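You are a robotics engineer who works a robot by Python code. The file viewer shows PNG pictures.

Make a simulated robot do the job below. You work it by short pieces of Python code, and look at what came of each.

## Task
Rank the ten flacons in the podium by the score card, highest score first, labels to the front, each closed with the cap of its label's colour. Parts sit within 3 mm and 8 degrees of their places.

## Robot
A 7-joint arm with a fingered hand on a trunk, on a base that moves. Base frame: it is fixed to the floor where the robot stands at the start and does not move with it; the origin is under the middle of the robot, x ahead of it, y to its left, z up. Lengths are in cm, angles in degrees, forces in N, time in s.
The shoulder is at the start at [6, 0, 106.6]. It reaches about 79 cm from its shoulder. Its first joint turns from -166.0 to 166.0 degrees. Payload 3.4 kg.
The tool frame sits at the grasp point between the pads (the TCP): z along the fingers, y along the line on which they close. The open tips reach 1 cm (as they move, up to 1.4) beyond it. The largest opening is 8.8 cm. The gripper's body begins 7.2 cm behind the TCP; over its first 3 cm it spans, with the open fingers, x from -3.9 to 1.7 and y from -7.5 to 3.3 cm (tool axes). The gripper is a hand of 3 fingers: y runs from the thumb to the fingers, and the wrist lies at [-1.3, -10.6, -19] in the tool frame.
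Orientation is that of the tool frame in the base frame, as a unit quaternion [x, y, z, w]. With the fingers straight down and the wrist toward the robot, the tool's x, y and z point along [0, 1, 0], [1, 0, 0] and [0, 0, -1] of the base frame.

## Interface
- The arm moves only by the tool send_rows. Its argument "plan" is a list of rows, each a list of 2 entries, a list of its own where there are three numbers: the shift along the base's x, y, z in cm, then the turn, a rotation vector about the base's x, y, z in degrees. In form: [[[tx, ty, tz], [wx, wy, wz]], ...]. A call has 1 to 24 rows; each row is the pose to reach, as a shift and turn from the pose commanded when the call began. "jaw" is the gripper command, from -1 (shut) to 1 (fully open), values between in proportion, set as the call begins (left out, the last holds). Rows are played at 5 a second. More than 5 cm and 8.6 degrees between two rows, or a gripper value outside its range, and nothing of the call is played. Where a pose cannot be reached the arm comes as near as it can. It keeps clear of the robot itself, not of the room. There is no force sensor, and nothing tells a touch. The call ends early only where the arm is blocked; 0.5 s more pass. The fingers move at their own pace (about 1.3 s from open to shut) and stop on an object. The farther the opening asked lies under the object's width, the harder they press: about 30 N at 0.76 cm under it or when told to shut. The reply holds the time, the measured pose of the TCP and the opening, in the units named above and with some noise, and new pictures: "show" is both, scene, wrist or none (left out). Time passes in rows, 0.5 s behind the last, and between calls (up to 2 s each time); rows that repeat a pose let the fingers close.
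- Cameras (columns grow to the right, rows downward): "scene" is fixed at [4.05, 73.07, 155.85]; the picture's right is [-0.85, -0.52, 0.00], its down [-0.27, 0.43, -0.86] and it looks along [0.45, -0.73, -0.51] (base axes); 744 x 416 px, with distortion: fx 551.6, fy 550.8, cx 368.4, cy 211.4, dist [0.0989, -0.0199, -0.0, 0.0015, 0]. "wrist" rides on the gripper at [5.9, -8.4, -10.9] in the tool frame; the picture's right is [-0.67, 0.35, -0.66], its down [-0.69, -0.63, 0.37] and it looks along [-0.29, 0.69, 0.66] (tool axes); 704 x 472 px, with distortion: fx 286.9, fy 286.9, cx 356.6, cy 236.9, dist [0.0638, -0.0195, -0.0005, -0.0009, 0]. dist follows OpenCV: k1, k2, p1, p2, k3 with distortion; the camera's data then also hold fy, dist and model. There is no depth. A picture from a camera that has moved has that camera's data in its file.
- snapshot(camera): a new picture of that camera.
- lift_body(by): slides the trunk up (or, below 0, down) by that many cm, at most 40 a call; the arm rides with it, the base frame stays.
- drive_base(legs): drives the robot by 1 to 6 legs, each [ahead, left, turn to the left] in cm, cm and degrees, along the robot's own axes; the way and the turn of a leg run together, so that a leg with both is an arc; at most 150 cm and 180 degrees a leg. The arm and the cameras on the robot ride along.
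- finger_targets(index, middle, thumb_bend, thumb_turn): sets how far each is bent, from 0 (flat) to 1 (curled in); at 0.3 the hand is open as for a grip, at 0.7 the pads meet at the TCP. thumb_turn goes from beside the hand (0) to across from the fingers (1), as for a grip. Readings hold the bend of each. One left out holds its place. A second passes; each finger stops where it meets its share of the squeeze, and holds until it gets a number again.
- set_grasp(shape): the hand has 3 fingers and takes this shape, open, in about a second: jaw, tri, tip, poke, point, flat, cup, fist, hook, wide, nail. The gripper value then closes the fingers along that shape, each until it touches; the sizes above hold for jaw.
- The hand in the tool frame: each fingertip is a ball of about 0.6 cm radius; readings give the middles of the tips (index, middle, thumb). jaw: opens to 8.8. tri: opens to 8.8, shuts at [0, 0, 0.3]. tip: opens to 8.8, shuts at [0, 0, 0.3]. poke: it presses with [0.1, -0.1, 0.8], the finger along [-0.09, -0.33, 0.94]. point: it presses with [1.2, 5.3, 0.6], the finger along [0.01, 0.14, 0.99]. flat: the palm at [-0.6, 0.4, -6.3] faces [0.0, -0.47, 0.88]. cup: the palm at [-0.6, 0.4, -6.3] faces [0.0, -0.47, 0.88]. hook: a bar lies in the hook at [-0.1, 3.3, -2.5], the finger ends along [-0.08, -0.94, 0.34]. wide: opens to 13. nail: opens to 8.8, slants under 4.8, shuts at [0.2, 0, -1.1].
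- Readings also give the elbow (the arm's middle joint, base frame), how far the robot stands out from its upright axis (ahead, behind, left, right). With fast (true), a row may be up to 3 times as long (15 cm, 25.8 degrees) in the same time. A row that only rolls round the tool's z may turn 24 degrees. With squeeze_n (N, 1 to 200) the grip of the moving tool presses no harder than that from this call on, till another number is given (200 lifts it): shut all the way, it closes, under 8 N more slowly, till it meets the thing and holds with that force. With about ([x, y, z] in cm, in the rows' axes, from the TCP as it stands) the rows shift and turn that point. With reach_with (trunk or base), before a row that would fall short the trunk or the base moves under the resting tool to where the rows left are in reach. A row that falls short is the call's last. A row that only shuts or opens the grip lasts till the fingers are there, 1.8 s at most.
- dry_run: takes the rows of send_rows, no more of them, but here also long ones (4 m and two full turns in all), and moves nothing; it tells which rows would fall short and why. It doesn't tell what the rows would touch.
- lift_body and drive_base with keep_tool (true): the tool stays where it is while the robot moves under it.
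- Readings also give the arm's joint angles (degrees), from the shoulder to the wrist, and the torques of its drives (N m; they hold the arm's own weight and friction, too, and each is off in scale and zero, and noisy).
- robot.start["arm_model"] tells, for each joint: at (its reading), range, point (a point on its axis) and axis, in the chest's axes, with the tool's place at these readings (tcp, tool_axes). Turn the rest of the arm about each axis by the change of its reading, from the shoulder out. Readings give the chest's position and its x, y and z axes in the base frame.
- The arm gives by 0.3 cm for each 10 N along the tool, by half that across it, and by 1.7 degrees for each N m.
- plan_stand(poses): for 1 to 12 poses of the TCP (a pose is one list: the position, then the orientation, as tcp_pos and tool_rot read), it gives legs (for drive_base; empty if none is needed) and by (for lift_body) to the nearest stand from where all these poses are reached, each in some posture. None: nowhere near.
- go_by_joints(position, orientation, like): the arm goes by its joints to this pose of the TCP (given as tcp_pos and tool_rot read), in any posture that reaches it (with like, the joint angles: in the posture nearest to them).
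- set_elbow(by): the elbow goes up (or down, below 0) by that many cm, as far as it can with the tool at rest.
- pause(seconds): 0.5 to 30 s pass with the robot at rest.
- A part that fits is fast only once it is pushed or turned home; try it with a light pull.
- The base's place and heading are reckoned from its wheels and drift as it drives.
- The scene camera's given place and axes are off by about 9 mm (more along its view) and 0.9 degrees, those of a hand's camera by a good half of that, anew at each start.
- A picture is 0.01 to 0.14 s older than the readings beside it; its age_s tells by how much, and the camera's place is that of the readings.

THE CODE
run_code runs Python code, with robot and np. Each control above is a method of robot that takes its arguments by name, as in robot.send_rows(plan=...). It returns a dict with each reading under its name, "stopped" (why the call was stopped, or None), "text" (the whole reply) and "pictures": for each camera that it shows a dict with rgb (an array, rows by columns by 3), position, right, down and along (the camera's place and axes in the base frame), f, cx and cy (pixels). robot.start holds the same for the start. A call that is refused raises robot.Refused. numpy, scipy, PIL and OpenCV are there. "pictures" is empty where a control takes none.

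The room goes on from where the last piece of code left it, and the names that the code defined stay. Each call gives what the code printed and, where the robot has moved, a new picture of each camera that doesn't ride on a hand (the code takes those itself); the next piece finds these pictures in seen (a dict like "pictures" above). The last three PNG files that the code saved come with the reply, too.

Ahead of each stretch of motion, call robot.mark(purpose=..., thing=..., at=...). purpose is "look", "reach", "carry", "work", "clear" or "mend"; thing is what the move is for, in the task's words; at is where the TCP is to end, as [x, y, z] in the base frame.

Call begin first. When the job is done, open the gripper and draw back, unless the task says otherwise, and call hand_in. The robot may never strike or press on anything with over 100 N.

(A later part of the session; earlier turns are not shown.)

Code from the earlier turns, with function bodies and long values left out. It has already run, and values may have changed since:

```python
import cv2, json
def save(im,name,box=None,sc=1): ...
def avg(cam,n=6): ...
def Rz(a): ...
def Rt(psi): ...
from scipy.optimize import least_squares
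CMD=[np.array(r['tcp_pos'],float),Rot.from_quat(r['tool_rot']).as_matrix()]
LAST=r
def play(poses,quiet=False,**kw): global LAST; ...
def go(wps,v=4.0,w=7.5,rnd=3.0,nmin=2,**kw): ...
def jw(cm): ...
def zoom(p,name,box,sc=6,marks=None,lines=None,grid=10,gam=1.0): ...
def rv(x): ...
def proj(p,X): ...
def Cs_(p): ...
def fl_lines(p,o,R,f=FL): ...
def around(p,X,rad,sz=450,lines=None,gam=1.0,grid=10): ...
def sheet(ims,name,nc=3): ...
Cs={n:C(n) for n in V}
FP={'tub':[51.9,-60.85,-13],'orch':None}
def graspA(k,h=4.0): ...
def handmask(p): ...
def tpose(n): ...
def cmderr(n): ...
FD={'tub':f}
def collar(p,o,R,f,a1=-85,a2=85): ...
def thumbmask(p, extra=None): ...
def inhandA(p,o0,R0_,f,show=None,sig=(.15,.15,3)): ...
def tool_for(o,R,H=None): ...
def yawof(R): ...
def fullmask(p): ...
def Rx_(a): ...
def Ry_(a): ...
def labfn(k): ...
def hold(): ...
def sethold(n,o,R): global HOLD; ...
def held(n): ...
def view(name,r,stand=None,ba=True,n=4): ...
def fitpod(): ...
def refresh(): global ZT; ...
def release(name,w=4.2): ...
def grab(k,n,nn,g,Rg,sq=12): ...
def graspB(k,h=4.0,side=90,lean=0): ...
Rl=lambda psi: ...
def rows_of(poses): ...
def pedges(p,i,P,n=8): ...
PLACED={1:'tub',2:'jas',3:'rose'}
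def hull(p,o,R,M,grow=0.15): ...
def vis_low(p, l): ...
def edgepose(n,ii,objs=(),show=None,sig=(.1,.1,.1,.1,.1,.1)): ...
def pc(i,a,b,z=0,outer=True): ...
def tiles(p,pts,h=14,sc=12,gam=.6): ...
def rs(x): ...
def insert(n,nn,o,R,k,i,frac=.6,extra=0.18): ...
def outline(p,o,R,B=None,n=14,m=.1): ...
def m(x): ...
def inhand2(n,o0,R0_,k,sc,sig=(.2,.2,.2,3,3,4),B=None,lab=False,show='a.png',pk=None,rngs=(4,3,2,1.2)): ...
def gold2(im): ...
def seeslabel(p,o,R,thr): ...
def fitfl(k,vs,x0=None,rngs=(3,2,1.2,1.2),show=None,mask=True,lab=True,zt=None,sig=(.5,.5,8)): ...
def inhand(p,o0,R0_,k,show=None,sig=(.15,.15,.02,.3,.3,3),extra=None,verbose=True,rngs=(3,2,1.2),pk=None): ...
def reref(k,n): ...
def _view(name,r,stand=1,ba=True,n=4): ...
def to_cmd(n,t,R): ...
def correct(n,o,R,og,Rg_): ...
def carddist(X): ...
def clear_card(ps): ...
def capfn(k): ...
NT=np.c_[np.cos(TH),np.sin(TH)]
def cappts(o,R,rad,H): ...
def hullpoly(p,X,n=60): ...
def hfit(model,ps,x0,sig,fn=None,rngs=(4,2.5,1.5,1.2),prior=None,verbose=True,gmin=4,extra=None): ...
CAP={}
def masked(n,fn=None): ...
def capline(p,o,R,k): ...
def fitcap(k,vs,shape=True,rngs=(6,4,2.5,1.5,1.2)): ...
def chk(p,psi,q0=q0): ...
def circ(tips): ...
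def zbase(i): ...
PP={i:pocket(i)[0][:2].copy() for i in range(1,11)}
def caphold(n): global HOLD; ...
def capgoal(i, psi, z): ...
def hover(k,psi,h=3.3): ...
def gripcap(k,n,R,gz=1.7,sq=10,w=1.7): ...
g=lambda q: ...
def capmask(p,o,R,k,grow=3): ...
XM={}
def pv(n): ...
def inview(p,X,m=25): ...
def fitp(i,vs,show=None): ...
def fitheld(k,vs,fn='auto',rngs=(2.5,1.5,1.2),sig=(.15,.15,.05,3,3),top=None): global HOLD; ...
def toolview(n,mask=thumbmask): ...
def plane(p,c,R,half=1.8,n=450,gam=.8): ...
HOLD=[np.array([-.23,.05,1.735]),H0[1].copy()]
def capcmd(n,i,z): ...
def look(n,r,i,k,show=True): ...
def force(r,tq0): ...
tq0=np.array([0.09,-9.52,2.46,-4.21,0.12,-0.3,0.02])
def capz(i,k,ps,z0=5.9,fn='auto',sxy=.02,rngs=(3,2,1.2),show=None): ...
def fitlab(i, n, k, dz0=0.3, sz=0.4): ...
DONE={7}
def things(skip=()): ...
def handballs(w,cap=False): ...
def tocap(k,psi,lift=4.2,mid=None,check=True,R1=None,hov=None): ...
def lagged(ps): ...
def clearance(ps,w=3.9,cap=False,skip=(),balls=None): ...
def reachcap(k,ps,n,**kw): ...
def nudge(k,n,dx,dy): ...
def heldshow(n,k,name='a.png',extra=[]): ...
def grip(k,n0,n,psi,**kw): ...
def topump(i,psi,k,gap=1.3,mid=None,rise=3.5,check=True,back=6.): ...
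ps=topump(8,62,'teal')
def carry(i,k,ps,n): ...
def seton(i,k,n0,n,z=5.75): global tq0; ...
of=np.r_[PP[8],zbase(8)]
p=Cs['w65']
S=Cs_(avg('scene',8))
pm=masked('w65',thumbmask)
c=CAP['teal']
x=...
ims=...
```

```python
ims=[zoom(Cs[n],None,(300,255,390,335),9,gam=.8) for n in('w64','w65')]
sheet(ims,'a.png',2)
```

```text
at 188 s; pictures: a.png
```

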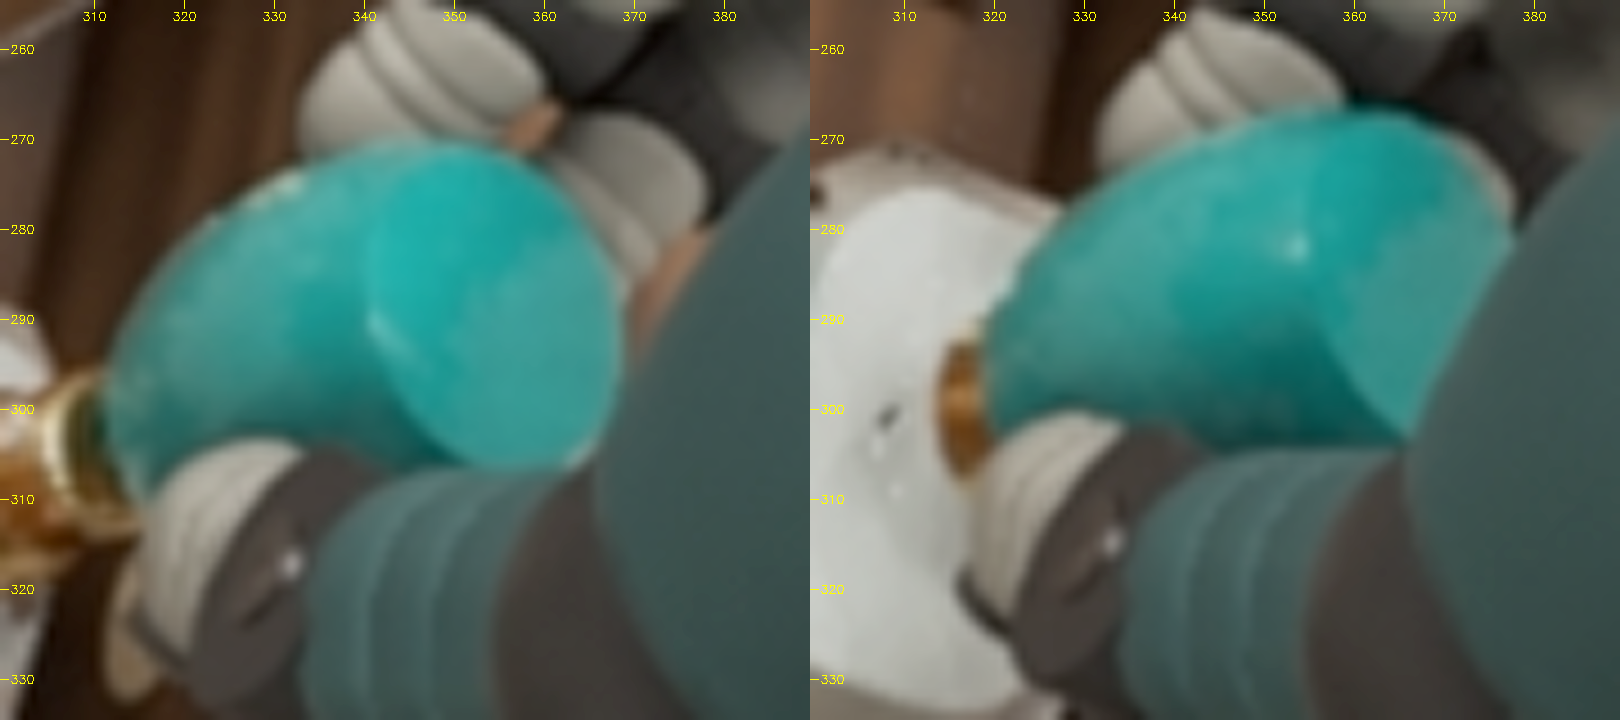

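```python
def pickfit(p,k,top,sil,o0,sig,rt=.95):
    c=CAP[k];top=np.array(top,float);sil=np.array(sil,float);a=np.linspace(0,2*np.pi,120)
    def f(x):
        o=o0+x[:3];R=rv([x[3],x[4],0]);T_=proj(p,np.c_[rt*np.cos(a),rt*np.sin(a),np.full(120,c['H'])]@R.T+o);X=proj(p,cappts(o,R,c['rad'],c['H']))
        d=lambda t,Y:((t@NT.T)-(Y@NT.T).max(0)).max(1)
        return np.r_[d(top,T_)/.4,d(sil,X)/.4,x/sig]
    r_=least_squares(f,np.zeros(5));print(r_.x,'sd',np.sqrt(np.diag(np.linalg.inv(r_.jac.T@r_.jac))),'rms',np.sqrt(np.mean(r_.fun[:-5]**2))*.4);return r_.x
o,_=held('w64');print(o-of)
pickfit(Cs['w64'],'teal',[(343,274.5),(340.7,280),(340.3,286),(341.5,292),(344.5,299),(349,304.5),(357,273.5),(362,278),(366,284),(368.5,292),(367,301)],[(311.3,300),(312.5,306),(313,292),(318,283.5),(325,277),(334,272.5),(343,270.5),(350,270.7)],o,np.array([.2,.2,.05,8,8]))
x=pickfit(Cs['w65'],'teal',[(357,271),(354.7,277),(354.3,283),(356,290),(359,296.5),(363.5,302),(369,269.5),(373,274),(376,280)],[(319,296),(320,302),(322.5,286),(328,278),(336,272.3),(345,268.8),(354,266.7),(362,266.7)],of+[0,0,6.5],np.array([.15,.15,.2,10,10]))
R=rv([x[3],x[4],0]);o=of+[0,0,6.5]+x[:3]
sheet([around(Cs['w65'],of+[0,0,7],3,600,[capline(Cs['w65'],o,R,'teal')],gam=.8,grid=0),around(S,of+[0,0,6],5,600,[capline(S,o,R,'teal')]+fl_lines(S,of,Rz(-8)),gam=.7,grid=0)],'a.png',2)
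print(tpose('w65')[1])
```

```text
[ 0.089 -0.021  9.165]
[ 0.002  0.006 -0.029 -0.526 -0.957] sd [0.03  0.033 0.039 0.651 0.407] rms 0.5510532864985291
[ 0.086  0.091 -0.003 -0.957  5.048] sd [0.052 0.045 0.072 0.571 0.464] rms 0.550676551566621
[[-0.884  0.468 -0.005]
 [ 0.468  0.884 -0.005]
 [ 0.002 -0.007 -1.   ]]
at 188 s; pictures: a.png
```

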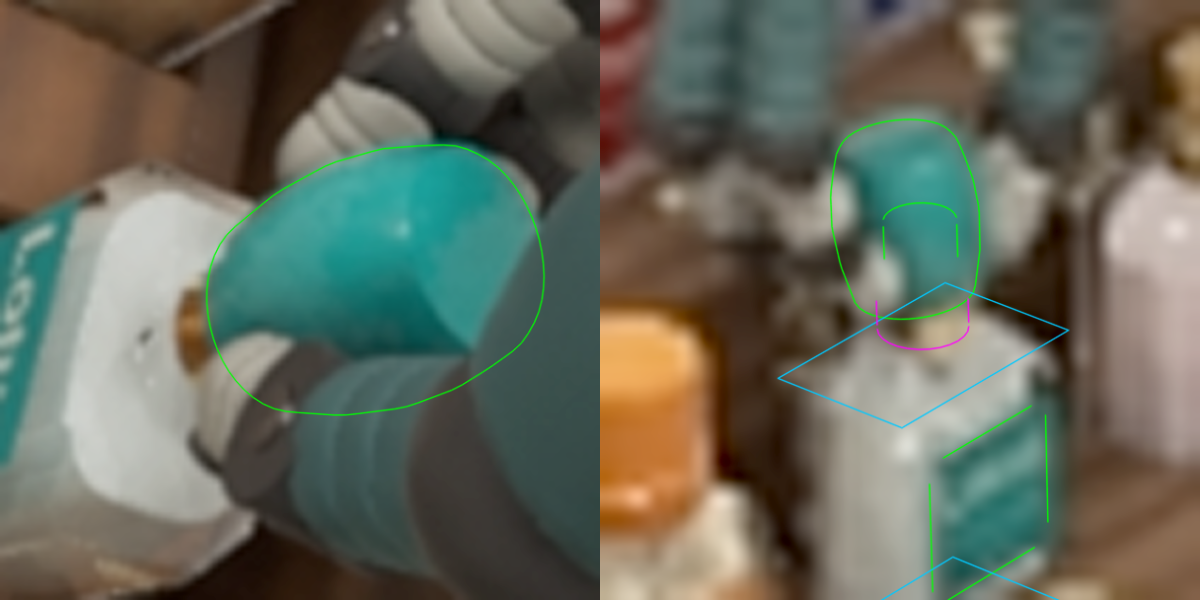

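```python
o7=np.r_[PP[7],zbase(7)];c=CAP['orange']
ps=[masked('w64'),masked('w65'),masked('w58',thumbmask)]
for fn in (capfn('orange'),):
  for sub in ([0,1,2],[0,1]):
    x,_=hfit(lambda x:cappts(o7+x[:3],np.eye(3),c['rad']+x[3],c['H']+x[4]),[ps[j] for j in sub],[0,0,6,0,0],[.2,.2,.3,.05,.05],fn,(3,2,1.2))
sheet([around(p,o7+[0,0,6.5],3.2,500,[capline(p,o7+x[:3],np.eye(3),'orange')],gam=.8,grid=0) for p in ps],'a.png')
save(Cs['w65']['rgb'],'w.png',sc=2)
```

```text
hfit [-0.048 -0.027  6.038 -0.011  0.184] sd [0.011 0.01  0.021 0.005 0.019] n 110 med 0.39
hfit [0.073 0.218 5.883 0.118 0.049] sd [0.034 0.04  0.051 0.007 0.019] n 100 med 0.29
at 188 s; pictures: a.png, w.png
```

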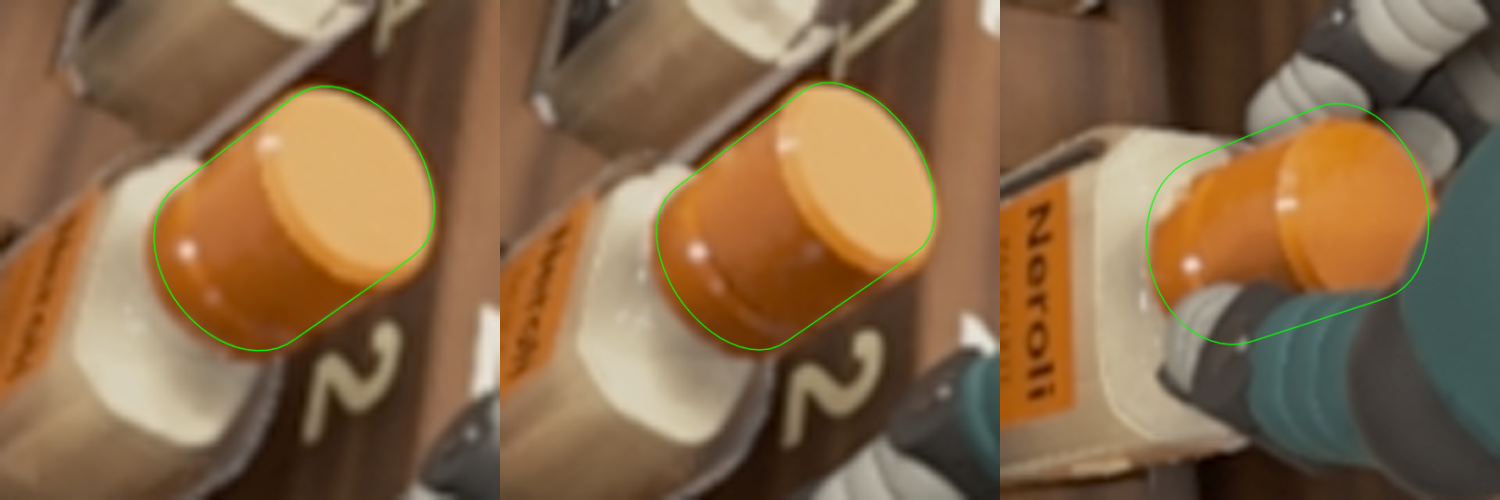

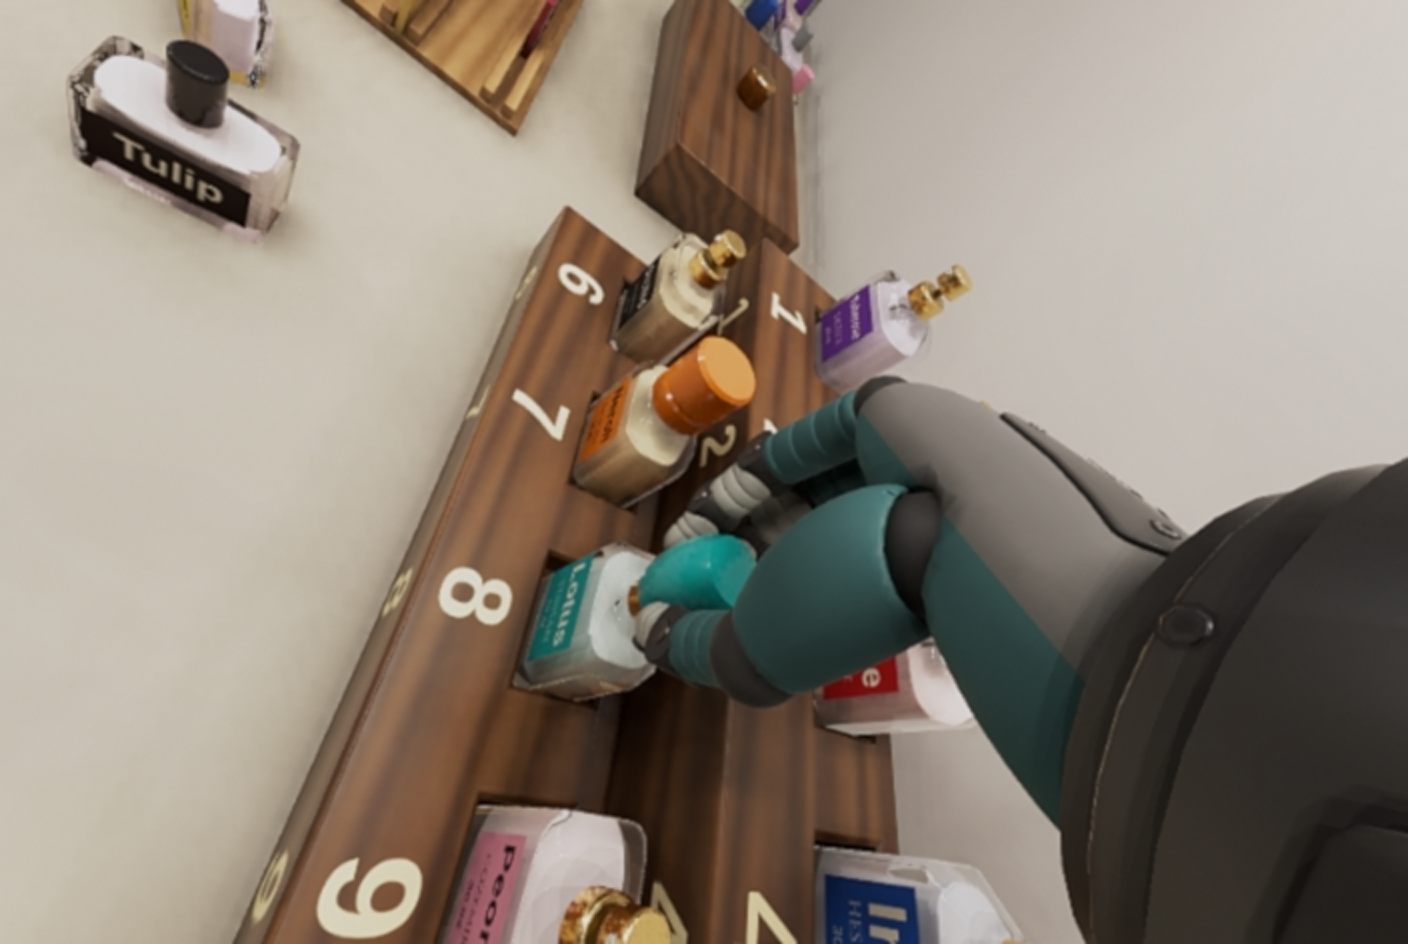

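```python
robot.mark(purpose='mend',thing='teal cap',at=(CMD[0]+[-.15,-.05,0]).round(1).tolist())
r=go([(CMD[0]+[0,0,.35],None),(CMD[0]+[-.12,-.06,.55],None)],v=.4,rnd=.1);print('F',force(r,tq0))
p=view('w66',r);print(cmderr('w66'),held('w66')[0]-of)
sheet([zoom(Cs[n],None,(300,255,390,335),9,gam=.8) for n in('w65','w66')],'a.png',2)
```

```text
t 189.2 tcp [73.21, -30.81, 89.98] err [-0.067 -0.037  0.066] rerr [-0.188  0.171  0.088] w 1.73 q [31.9, 42.1, 45.9, 98.0, 8.4, 35.1, -74.2] 
   tips [[0.48, 1.41, 0.31], [-0.86, 1.41, 0.35], [0.07, -1.5, 0.25]] tq [-0.03, -9.66, 3.34, -4.07, 0.24, -0.03, 0.04] chestz 106.61
F -0.9735125759720359
he [ 0.226 -0.28  -1.096  0.416 -0.13   0.375] +- [0.018 0.016 0.043 0.032 0.035 0.029] stand {0: array([-0.102, -0.165,  0.188]), 2: array([-0.047, -0.019, -0.026])} cost 134.75499906066293
tips [[1.1, 0.6], [-2.3, -0.4], [-2.7, 1.2], [-0.6, 0.2], [-0.9, 0.8], [2.1, -1.0]]
w66 5 [-0.116 -0.005 -0.025 -0.007  0.032  0.021]
ZT 80.134 pod 81.046 -31.864 -7.45
(array([-0.119, -0.097,  0.14 ]), array([-0.153,  0.262, -0.025])) [-0.16  -0.034  6.183]
at 189 s; pictures: scene, a.png
```

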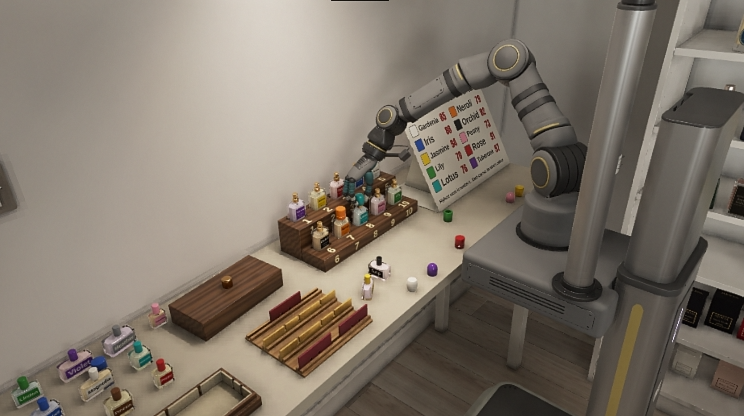

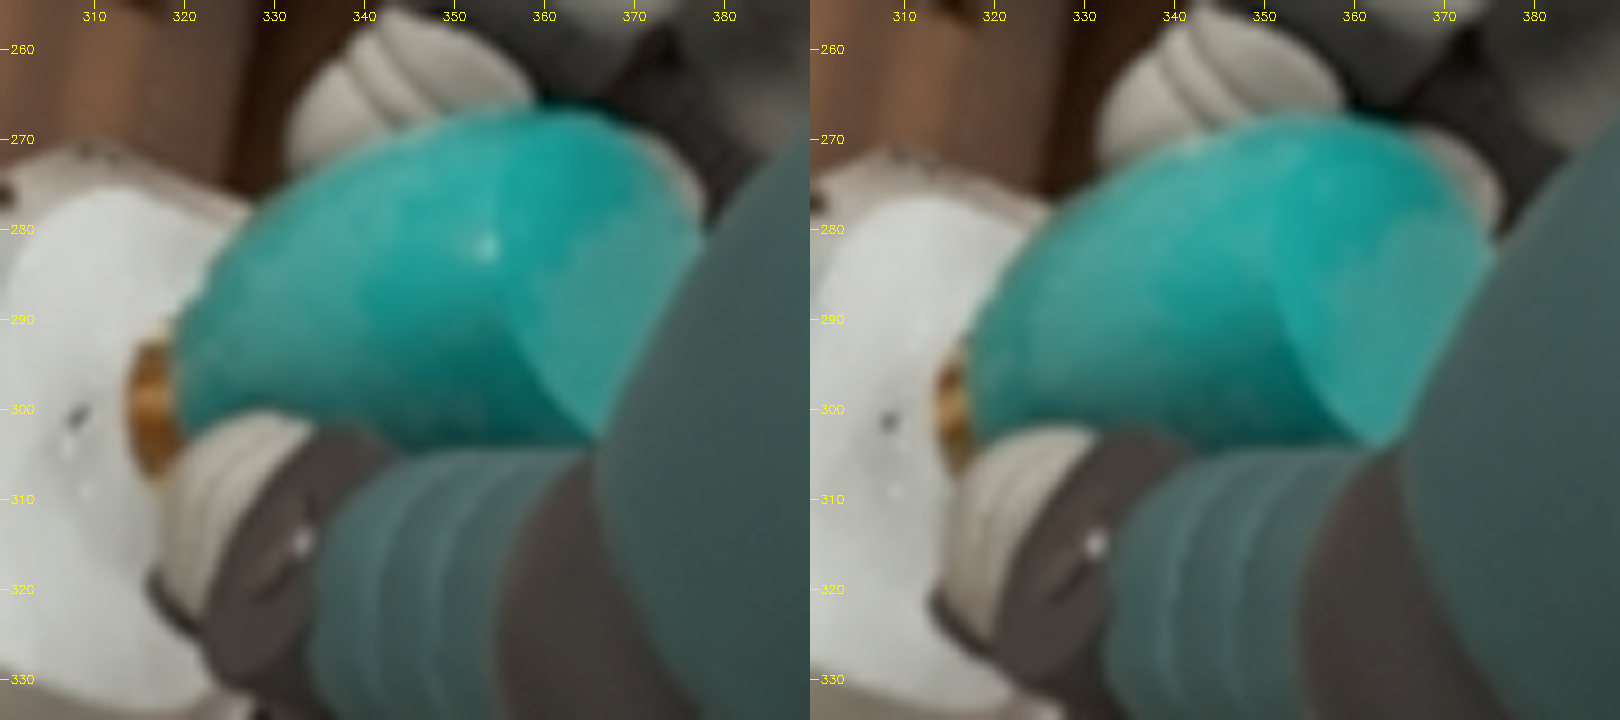

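```python
of=np.r_[PP[8],zbase(8)]
x=pickfit(Cs['w66'],'teal',[(354,272),(351.7,278),(351.5,284),(353,291),(356,297.5),(360,302.5),(365,269.5),(370,274),(374,281)],[(317,297),(318,302),(320.5,287),(326,279),(334,273),(343,269.3),(352,267.5),(359,267.6)],of+[0,0,6.6],np.array([.15,.15,.1,10,10]))
R=rv([x[3],x[4],0]);o=of+[0,0,6.6]+x[:3]
xx,im=fitlab(8,'w66','teal',0,.03)
S=Cs_(avg('scene',8))
sheet([around(Cs['w66'],of+[0,0,7],3,600,[capline(Cs['w66'],o,R,'teal')]+fl_lines(Cs['w66'],of,Rz(-8.7),FD['lotus']),gam=.8,grid=0),around(S,of+[0,0,6],5,600,[capline(S,o,R,'teal')]+fl_lines(S,of,Rz(-8)),gam=.7,grid=0)],'a.png',2)
```

```text
[-0.095  0.074 -0.023 -0.56   4.118] sd [0.045 0.039 0.062 0.567 0.445] rms 0.541186159949096
fit [ 73.37  -30.873  -8.916  -0.007] 
  sd [0.015 0.014 0.27  0.028] n 40 / 40 med 0.19
at 189 s; pictures: a.png
```

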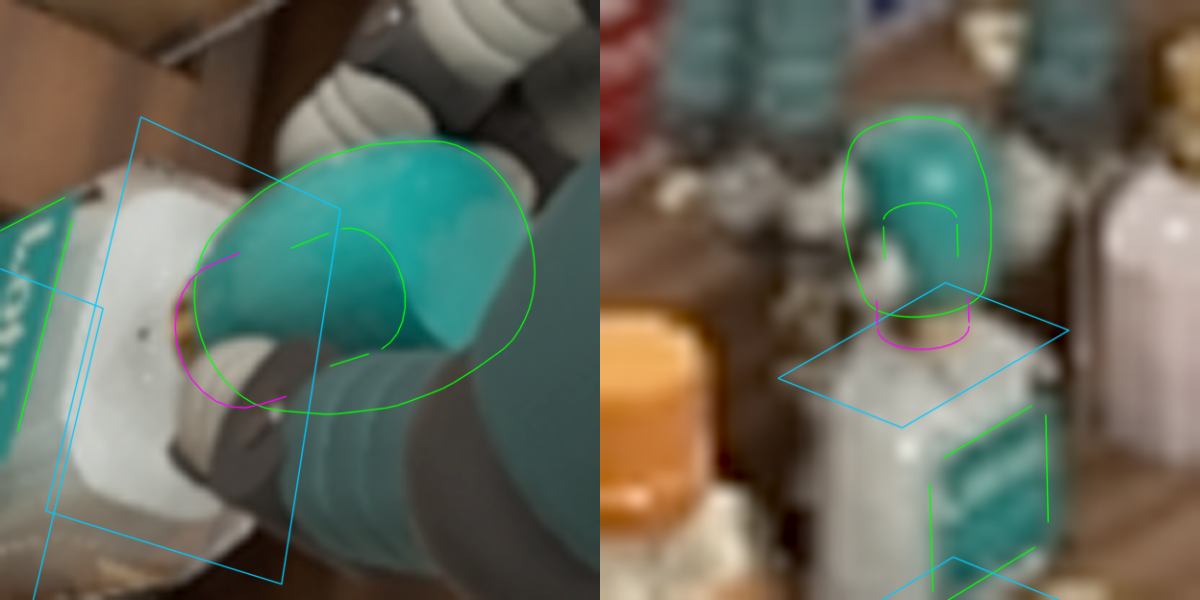

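```python
sethold('w66',o,R)
Rl=rv([0,-3.2,0]);t,Rw=tpose('w66')
# turn about the foot, relative to the present command
piv=o.copy();c1=(CMD[0]+(Rl@(t-piv)+piv-t)+[0.01,-.01,0],Rl@CMD[1]);c2=(c1[0]+[0,0,-.92],c1[1])
r=go([c1,c2],v=.4,w=2.5,rnd=.05);print('F',force(r,tq0))
p=view('w67',r);print(cmderr('w67'),held('w67')[0]-of)
sheet([zoom(Cs[n],None,(300,255,390,335),9,gam=.8) for n in('w66','w67')],'a.png',2)
```

```text
HOLD [-0.125  0.093  1.25 ] [ 3.435  1.817 62.088]
t 191.1 tcp [73.27, -30.75, 89.14] err [0.053 0.033 0.156] rerr [-0.045  0.145  0.064] w 1.76 q [34.3, 42.8, 47.7, 101.3, 8.8, 30.0, -77.6] 
   tips [[0.36, 1.22, 0.3], [-0.86, 1.41, 0.35], [0.05, -1.52, 0.19]] tq [-0.37, -8.88, 3.25, -3.86, 0.15, -0.14, 0.07] chestz 106.61
F 0.4756803341846844
he [ 0.228 -0.28  -1.095  0.417 -0.13   0.375] +- [0.018 0.016 0.043 0.032 0.035 0.028] stand {0: array([-0.102, -0.165,  0.189]), 2: array([-0.047, -0.019, -0.026])} cost 136.6962128743845
tips [[1.1, 0.6], [-2.3, -0.4], [-2.6, 1.2], [-0.6, 0.2], [-0.8, 0.8], [2.2, -1.0]]
w67 7 [-0.044 -0.015  0.049  0.021  0.012 -0.026]
ZT 80.130 pod 81.046 -31.863 -7.45
(array([-0.057, -0.171,  0.201]), array([ 0.03 ,  0.227, -0.035])) [-0.022 -0.006  5.717]
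at 191 s; pictures: scene, a.png
```

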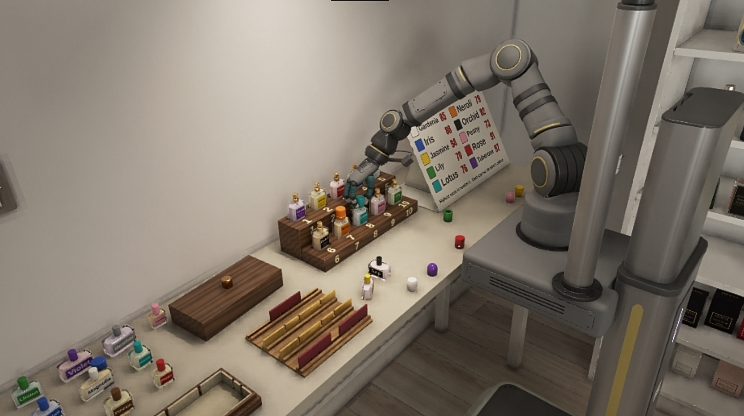

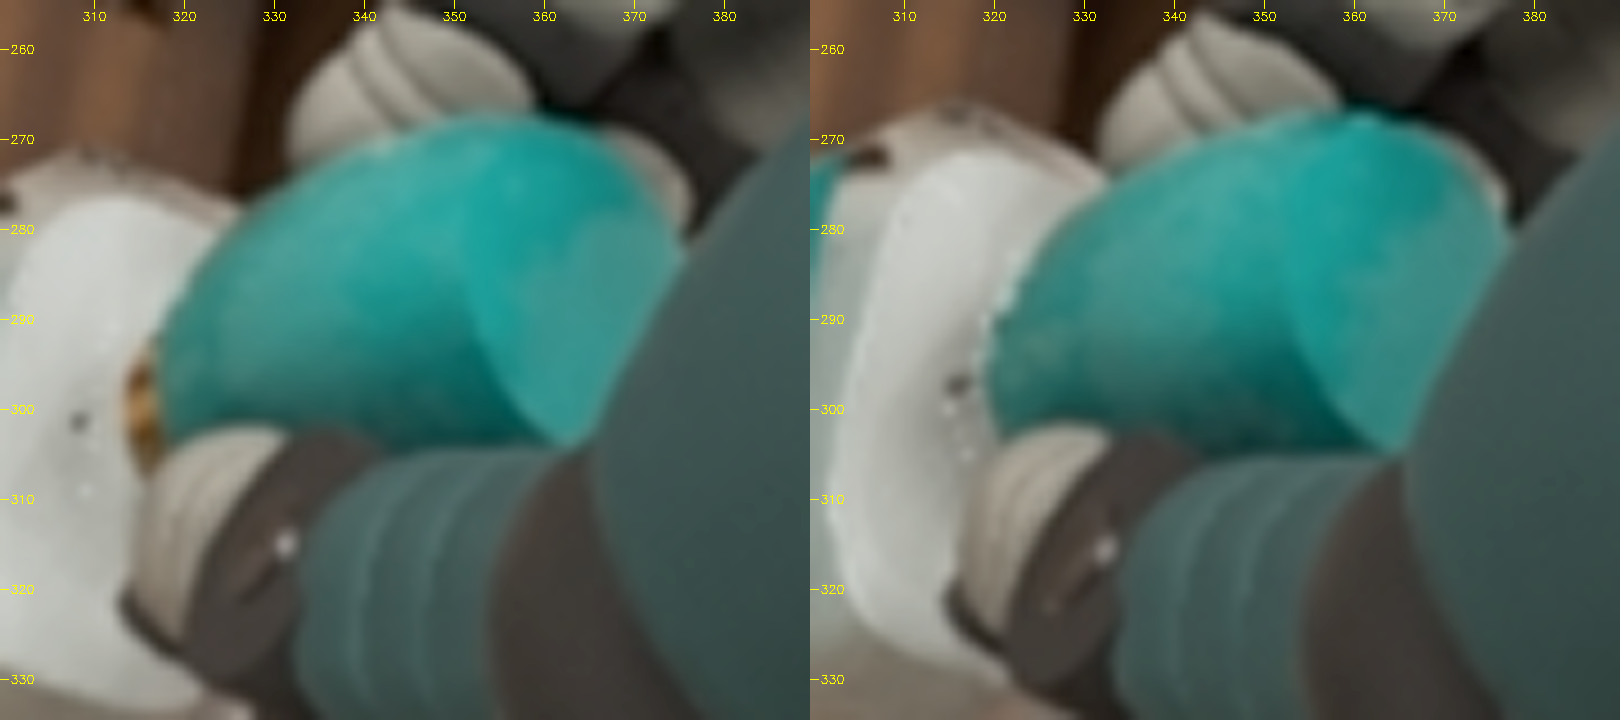

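```python
PP[8]=np.array([73.37,-30.92]);of=np.r_[PP[8],zbase(8)]
t,Rw=tpose('w67');Rn=Rt(62);tg=of+[0,0,5.87+1.55+.3]-Rn@[-.1,0,0]
c=(CMD[0]+(tg-t)+[0,0,.1],Rn@Rw.T@CMD[1]);print(c[0]-CMD[0])
play(hold(),jaw=jw(2.9),quiet=True)
go([c],v=.6,w=3,quiet=True)
r=play(hold(),jaw=jw(1.4),squeeze_n=20);print(circ(r['fingertips']))
robot.mark(purpose='work',thing='teal cap',at=(CMD[0]-[0,0,.3]).round(1).tolist())
r=go([(CMD[0]+[0,0,-1.0],None)],v=.35);print('F',force(r,tq0))
p=view('w68',r);print(cmderr('w68'))
x,im=capz(8,'teal',[masked('w68',thumbmask)],z0=5.9);x,im2=capz(8,'teal',[masked('w67',thumbmask)],z0=5.9)
sheet(im2+im,'a.png',2)
```

```text
[0.121 0.081 0.858]
t 194.9 tcp [73.41, -30.7, 89.98] err [0.071 0.002 0.138] rerr [0.    0.116 0.058] w 1.8 q [32.3, 42.3, 46.3, 98.1, 8.6, 34.6, -74.7] 
   tips [[0.53, 1.33, 0.35], [-1.07, 1.34, 0.3], [0.03, -1.5, 0.26]] tq [-0.12, -9.54, 3.6, -4.04, 0.29, -0.15, 0.03] chestz 106.61
(array([-0.278,  0.014]), np.float64(1.5447025370908376), array([ 58.45 , 120.834, -78.489]))
t 196.5 tcp [73.44, -30.84, 89.82] err [ 0.101 -0.138  0.978] rerr [ 0.14  -0.273 -0.052] w 1.86 q [32.0, 42.9, 46.1, 98.0, 8.5, 33.8, -74.9] 
   tips [[0.64, 1.24, 0.32], [-0.88, 1.39, 0.18], [0.0, -1.59, 0.22]] tq [-0.45, -3.27, -0.65, 0.3, -0.84, -0.07, -0.16] chestz 106.61
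F 17.380643707069098
he [ 0.228 -0.278 -1.094  0.418 -0.13   0.377] +- [0.018 0.016 0.043 0.032 0.035 0.028] stand {0: array([-0.102, -0.165,  0.19 ]), 2: array([-0.046, -0.018, -0.027])} cost 137.27127136445458
tips [[1.1, 0.6], [-2.3, -0.4], [-2.6, 1.2], [-0.6, 0.2], [-0.8, 0.8], [2.2, -1.0]]
w68 6 [ 0.003  0.037  0.004 -0.002  0.01  -0.012]
ZT 80.129 pod 81.048 -31.863 -7.45
(array([-0.046, -0.102,  0.966]), array([ 0.013, -0.234, -0.077]))
hfit [-0.002  0.007  5.933 -0.005] sd [0.019 0.014 0.025 0.011] n 26 med 0.33
hfit [ 0.011 -0.018  5.915 -0.044] sd [0.019 0.016 0.024 0.014] n 21 med 0.32
at 197 s; pictures: scene, a.png
```

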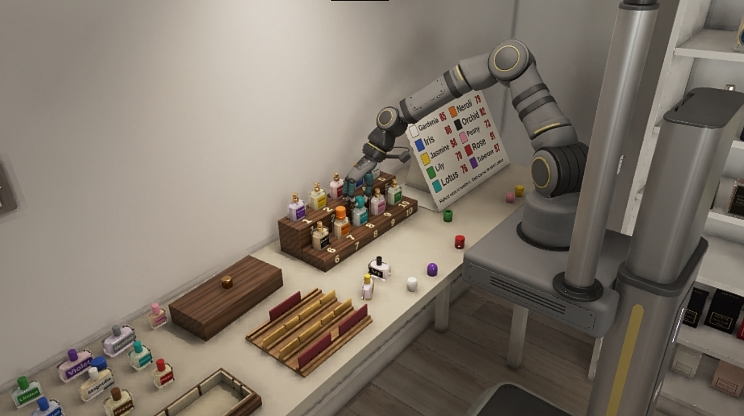

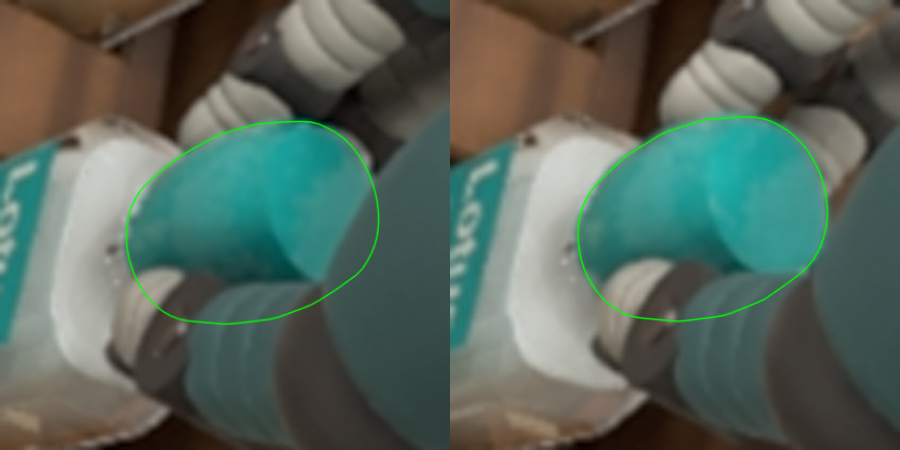

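```python
def pull(i,k,n0,n,extra=.4):
    give=cmderr(n0)[0][2]-.25
    r=go([(CMD[0]+[0,0,give+.15+extra],None)],v=.7,squeeze_n=12);print('F',force(r,tq0))
    p=view(n,r);print('rise of tool',tpose(n)[0]-tpose(n0)[0])
    xa,ia=fitlab(i,n0,k,0);xb,ib=fitlab(i,n,k,.2);print('flacon rose',xb-xa)
    sheet([ia,ib],'a.png',2);return xb-xa
d=pull(8,'teal','w68','w69')
```

```text
t 197.7 tcp [73.43, -30.72, 90.25] err [ 0.091 -0.018  0.142] rerr [-0.027  0.005  0.058] w 1.86 q [32.3, 42.1, 46.4, 98.0, 8.6, 34.8, -74.6] 
   tips [[0.46, 1.39, 0.36], [-0.88, 1.43, 0.31], [0.0, -1.59, 0.22]] tq [0.13, -10.26, 3.54, -4.32, 0.33, -0.07, 0.04] chestz 106.5
F -2.323768475352893
he [ 0.227 -0.281 -1.099  0.418 -0.13   0.375] +- [0.018 0.016 0.043 0.032 0.035 0.028] stand {0: array([-0.102, -0.165,  0.189]), 2: array([-0.047, -0.019, -0.026])} cost 139.4411339196538
tips [[1.1, 0.6], [-2.3, -0.4], [-2.7, 1.2], [-0.6, 0.2], [-0.9, 0.8], [2.1, -1.1]]
w69 7 [ 0.018 -0.082  0.007 -0.043  0.    -0.004]
ZT 80.134 pod 81.044 -31.862 -7.45
rise of tool [ 0.025 -0.039  0.392]
fit [ 73.397 -30.889  -8.559   0.026] 
  sd [0.037 0.025 0.296 0.073] n 40 / 40 med 0.16
fit [ 73.352 -30.93   -8.283   0.362] 
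  sd [0.038 0.025 0.297 0.076] n 39 / 40 med 0.17
flacon rose [-0.045 -0.041  0.276  0.336]
at 198 s; pictures: scene, a.png
```

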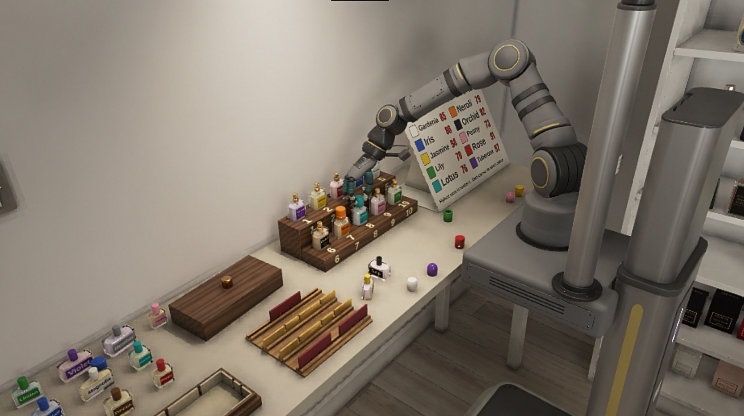

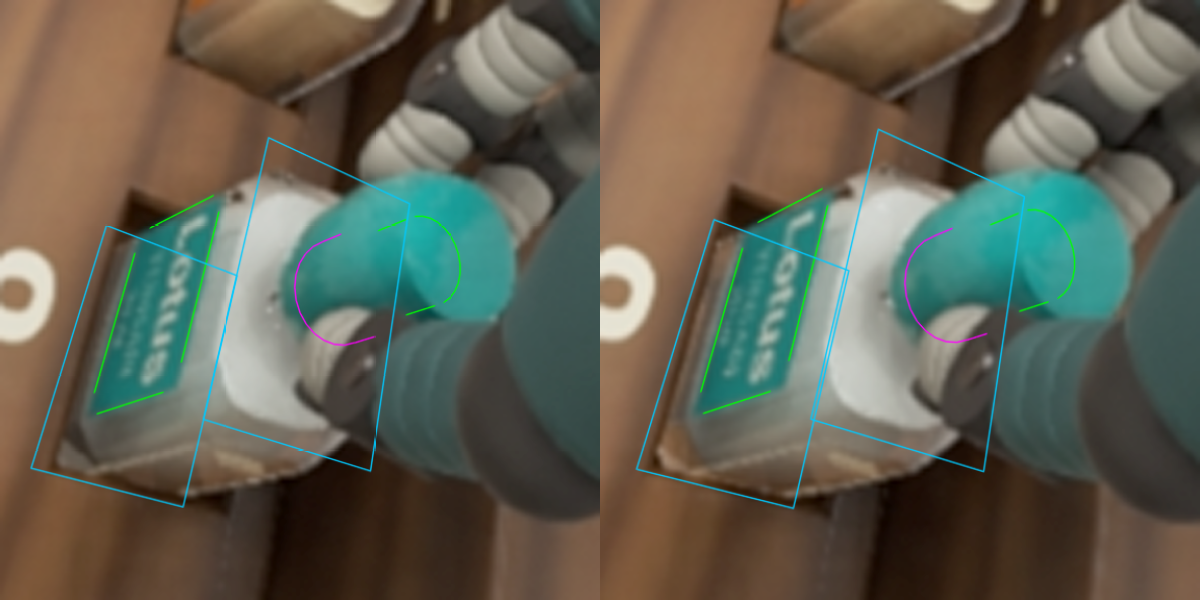

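```python
def putback(i,k,rose):
    r=go([(CMD[0]+[0,0,-(rose+.2)],None)],v=.6);print('F',force(r,tq0))
    release(k+' cap',3.9);DONE.add(i)
putback(8,'teal',.35)
ps=tocap('red',88)
```

```text
t 198.7 tcp [73.4, -30.68, 89.81] err [0.061 0.022 0.252] rerr [-0.055 -0.107  0.058] w 1.82 q [32.1, 42.6, 46.2, 98.1, 8.5, 34.3, -74.7] 
   tips [[0.5, 1.32, 0.33], [-0.91, 1.31, 0.26], [-0.03, -1.72, 0.23]] tq [-0.88, -7.3, 2.23, -3.06, -0.05, -0.15, 0.01] chestz 106.51
F 4.722765024740925
rows 11 {'p8': 0.62, 'b8': 0.99, 'red': 1.73, 'p7': 2.09, 'b7': 2.23, 'b9': 2.5}
every row is in reach
fingertips at the last pose, as now bent (base frame): [[47.6, -35.5, 84.9], [49.1, -35.5, 84.9], [48.1, -40.7, 85.0]]
at 200 s; pictures: scene
```

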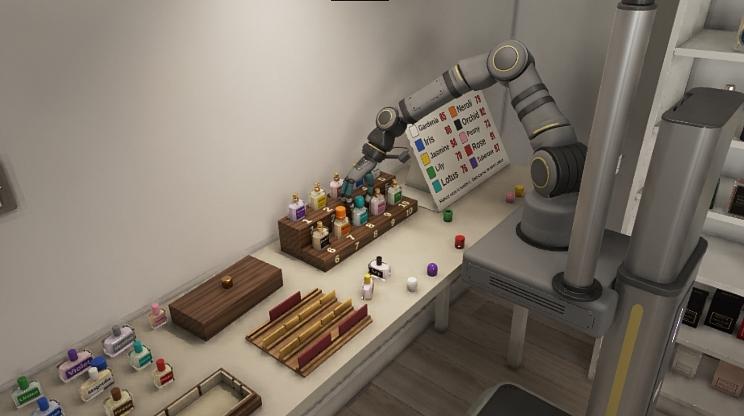

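```python
reachcap('red',ps,'w70')
```

```text
t 202.8 tcp [48.23, -37.96, 85.35] err [ 0.108 -0.013  0.216] rerr [ 0.111 -0.231  0.167] w 3.95 q [82.4, 28.3, 64.5, 143.7, 13.3, 39.7, -124.4] 
   tips [[0.49, 2.51, 0.31], [-0.93, 2.51, 0.26], [-0.1, -2.71, 0.21]] tq [-0.62, -3.82, 2.01, -2.42, 0.17, 0.22, 0.0] chestz 106.61
he [ 0.229 -0.282 -1.104  0.419 -0.132  0.379] +- [0.018 0.016 0.043 0.032 0.034 0.028] stand {0: array([-0.101, -0.16 ,  0.188]), 2: array([-0.045, -0.018, -0.028])} cost 140.23241442551475
tips [[1.1, 0.6], [-2.3, -0.4], [-2.7, 1.2], [-0.7, 0.2], [-0.9, 0.8], [2.1, -1.1]]
w70 2 [ 0.023 -0.036  0.014 -0.004 -0.021 -0.053]
ZT 80.138 pod 81.044 -31.864 -7.45
(array([-0.059, -0.086,  0.296]), array([-0.013, -0.093, -0.016]))
at 203 s; pictures: scene, a.png, w.png
```

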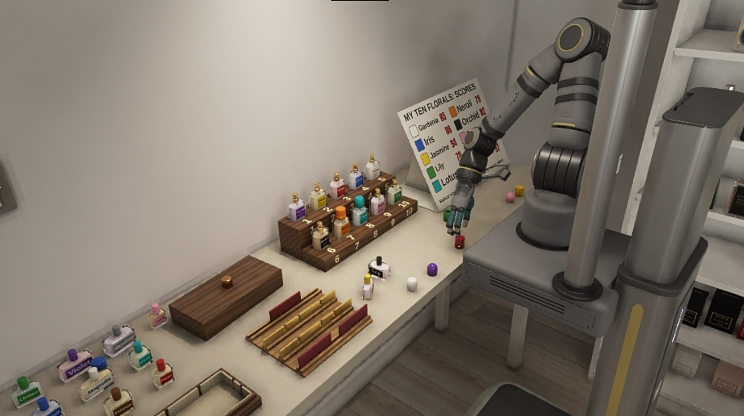

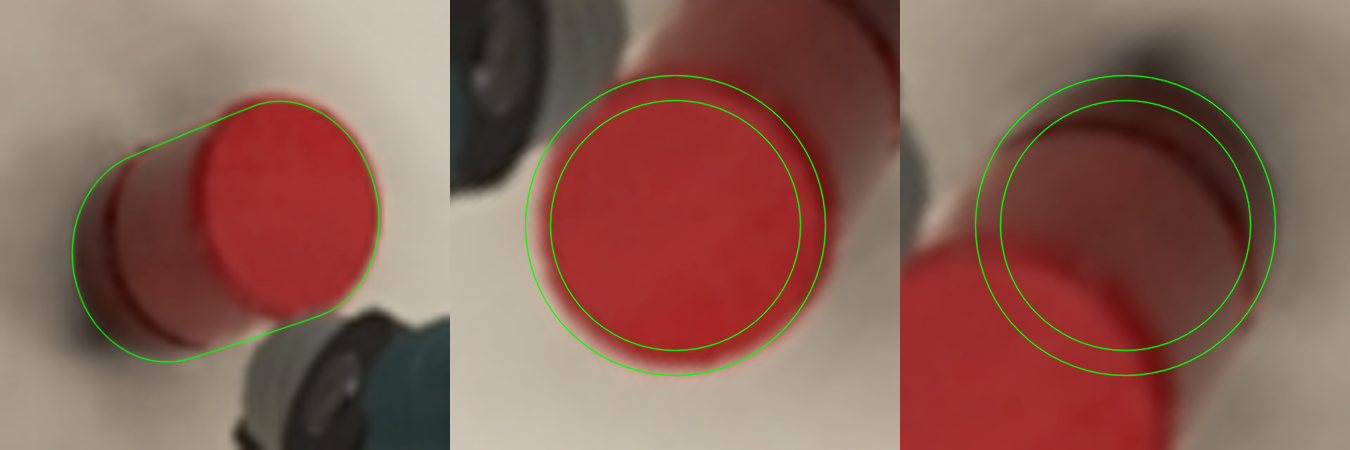

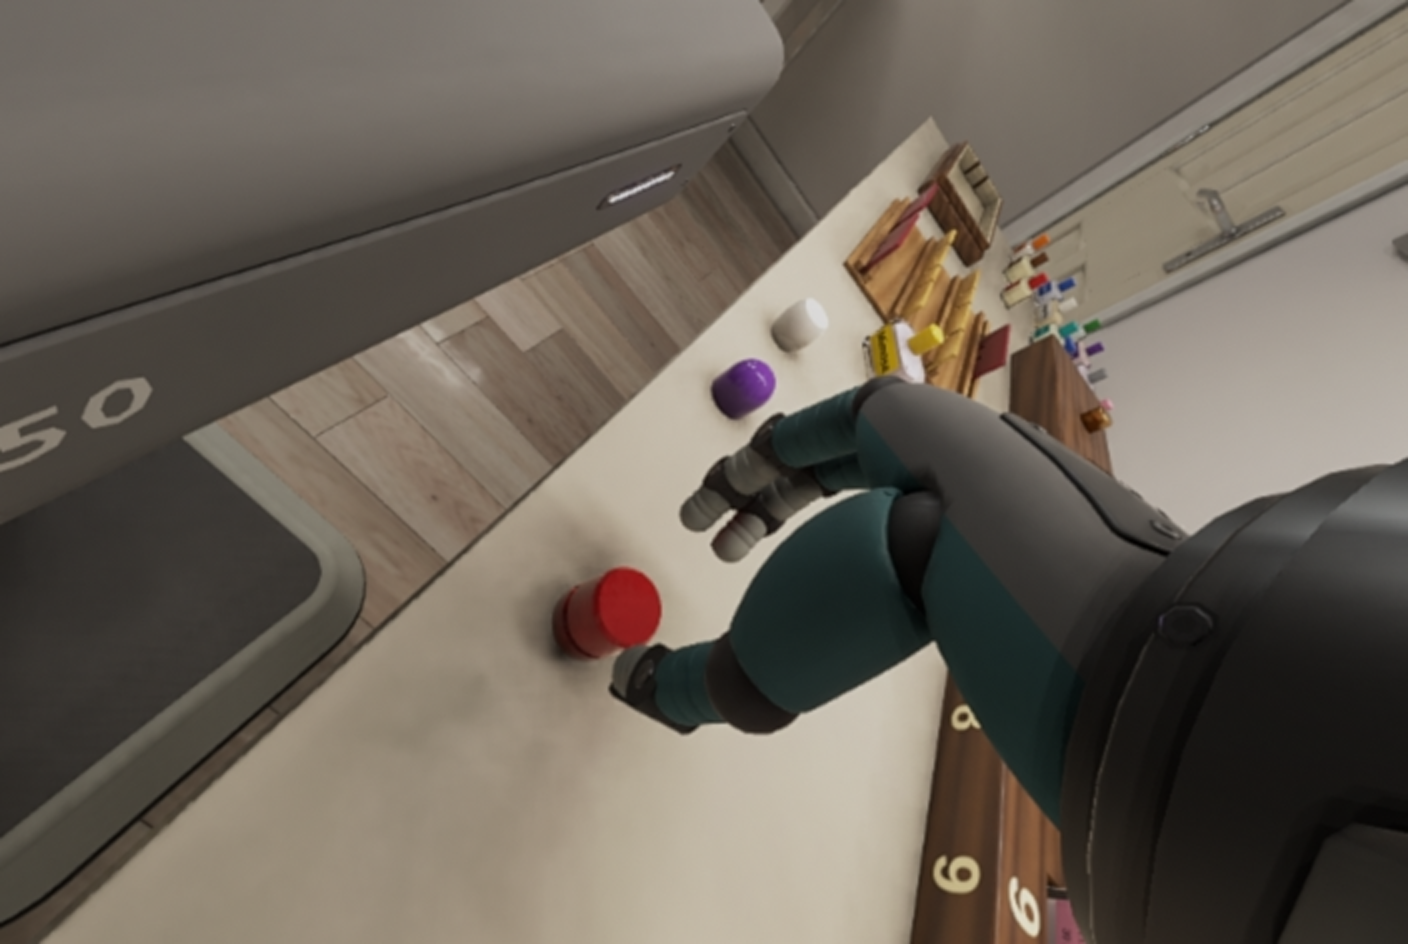

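```python
nudge('red','w70',.04,.02);OFF=np.array([-.1,.02,0])
grip('red','w70','w71',88,gz=1.8)
ims=fitp(3,['w50','w52','w53','w55','w56','w57']);sheet(ims,'b.png',3)
```

```text
t 205.7 tcp [48.08, -38.09, 81.9] err [ 0.032 -0.105  0.224] rerr [ 0.105 -0.208  0.16 ] w 2.0 q [74.1, 36.0, 54.3, 142.5, 7.6, 33.0, -123.7] 
   tips [[0.49, 1.55, 0.3], [-1.02, 1.59, 0.28], [-0.01, -1.59, 0.28]] tq [-0.13, -5.22, 2.23, -1.75, 0.11, 0.17, 0.04] chestz 106.62
he [ 0.231 -0.282 -1.106  0.42  -0.139  0.378] +- [0.018 0.016 0.042 0.032 0.034 0.028] stand {0: array([-0.101, -0.157,  0.186]), 2: array([-0.045, -0.017, -0.027])} cost 141.2717101375326
tips [[1.0, 0.6], [-2.4, -0.4], [-2.7, 1.2], [-0.7, 0.2], [-0.9, 0.8], [2.1, -1.1]]
w71 1 [ 0.018  0.017  0.049  0.002 -0.066  0.023]
ZT 80.138 pod 81.044 -31.863 -7.45
(array([-0.052, -0.1  ,  0.372]), array([-0.054, -0.01 ,  0.062])) (array([-0.305,  0.067]), np.float64(1.6827823416010228), array([ 61.815, 115.151, -79.91 ])) [0.61, 0.61, 0.61, 1.0]
HOLD [-0.304  0.068  1.91 ] [-0.011  0.064 88.068]
fit [ 81.014 -31.921  -6.402   1.651   4.333   1.464   1.367   7.859] 
  sd [0.007 0.004 0.17  0.006 0.005 0.003 0.008 0.007] n 270 / 312 med 0.2
3 rose off pocket centre [-0.022 -0.062] yaw 1.049517418848703
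at 206 s; pictures: scene, a.png, b.png
```

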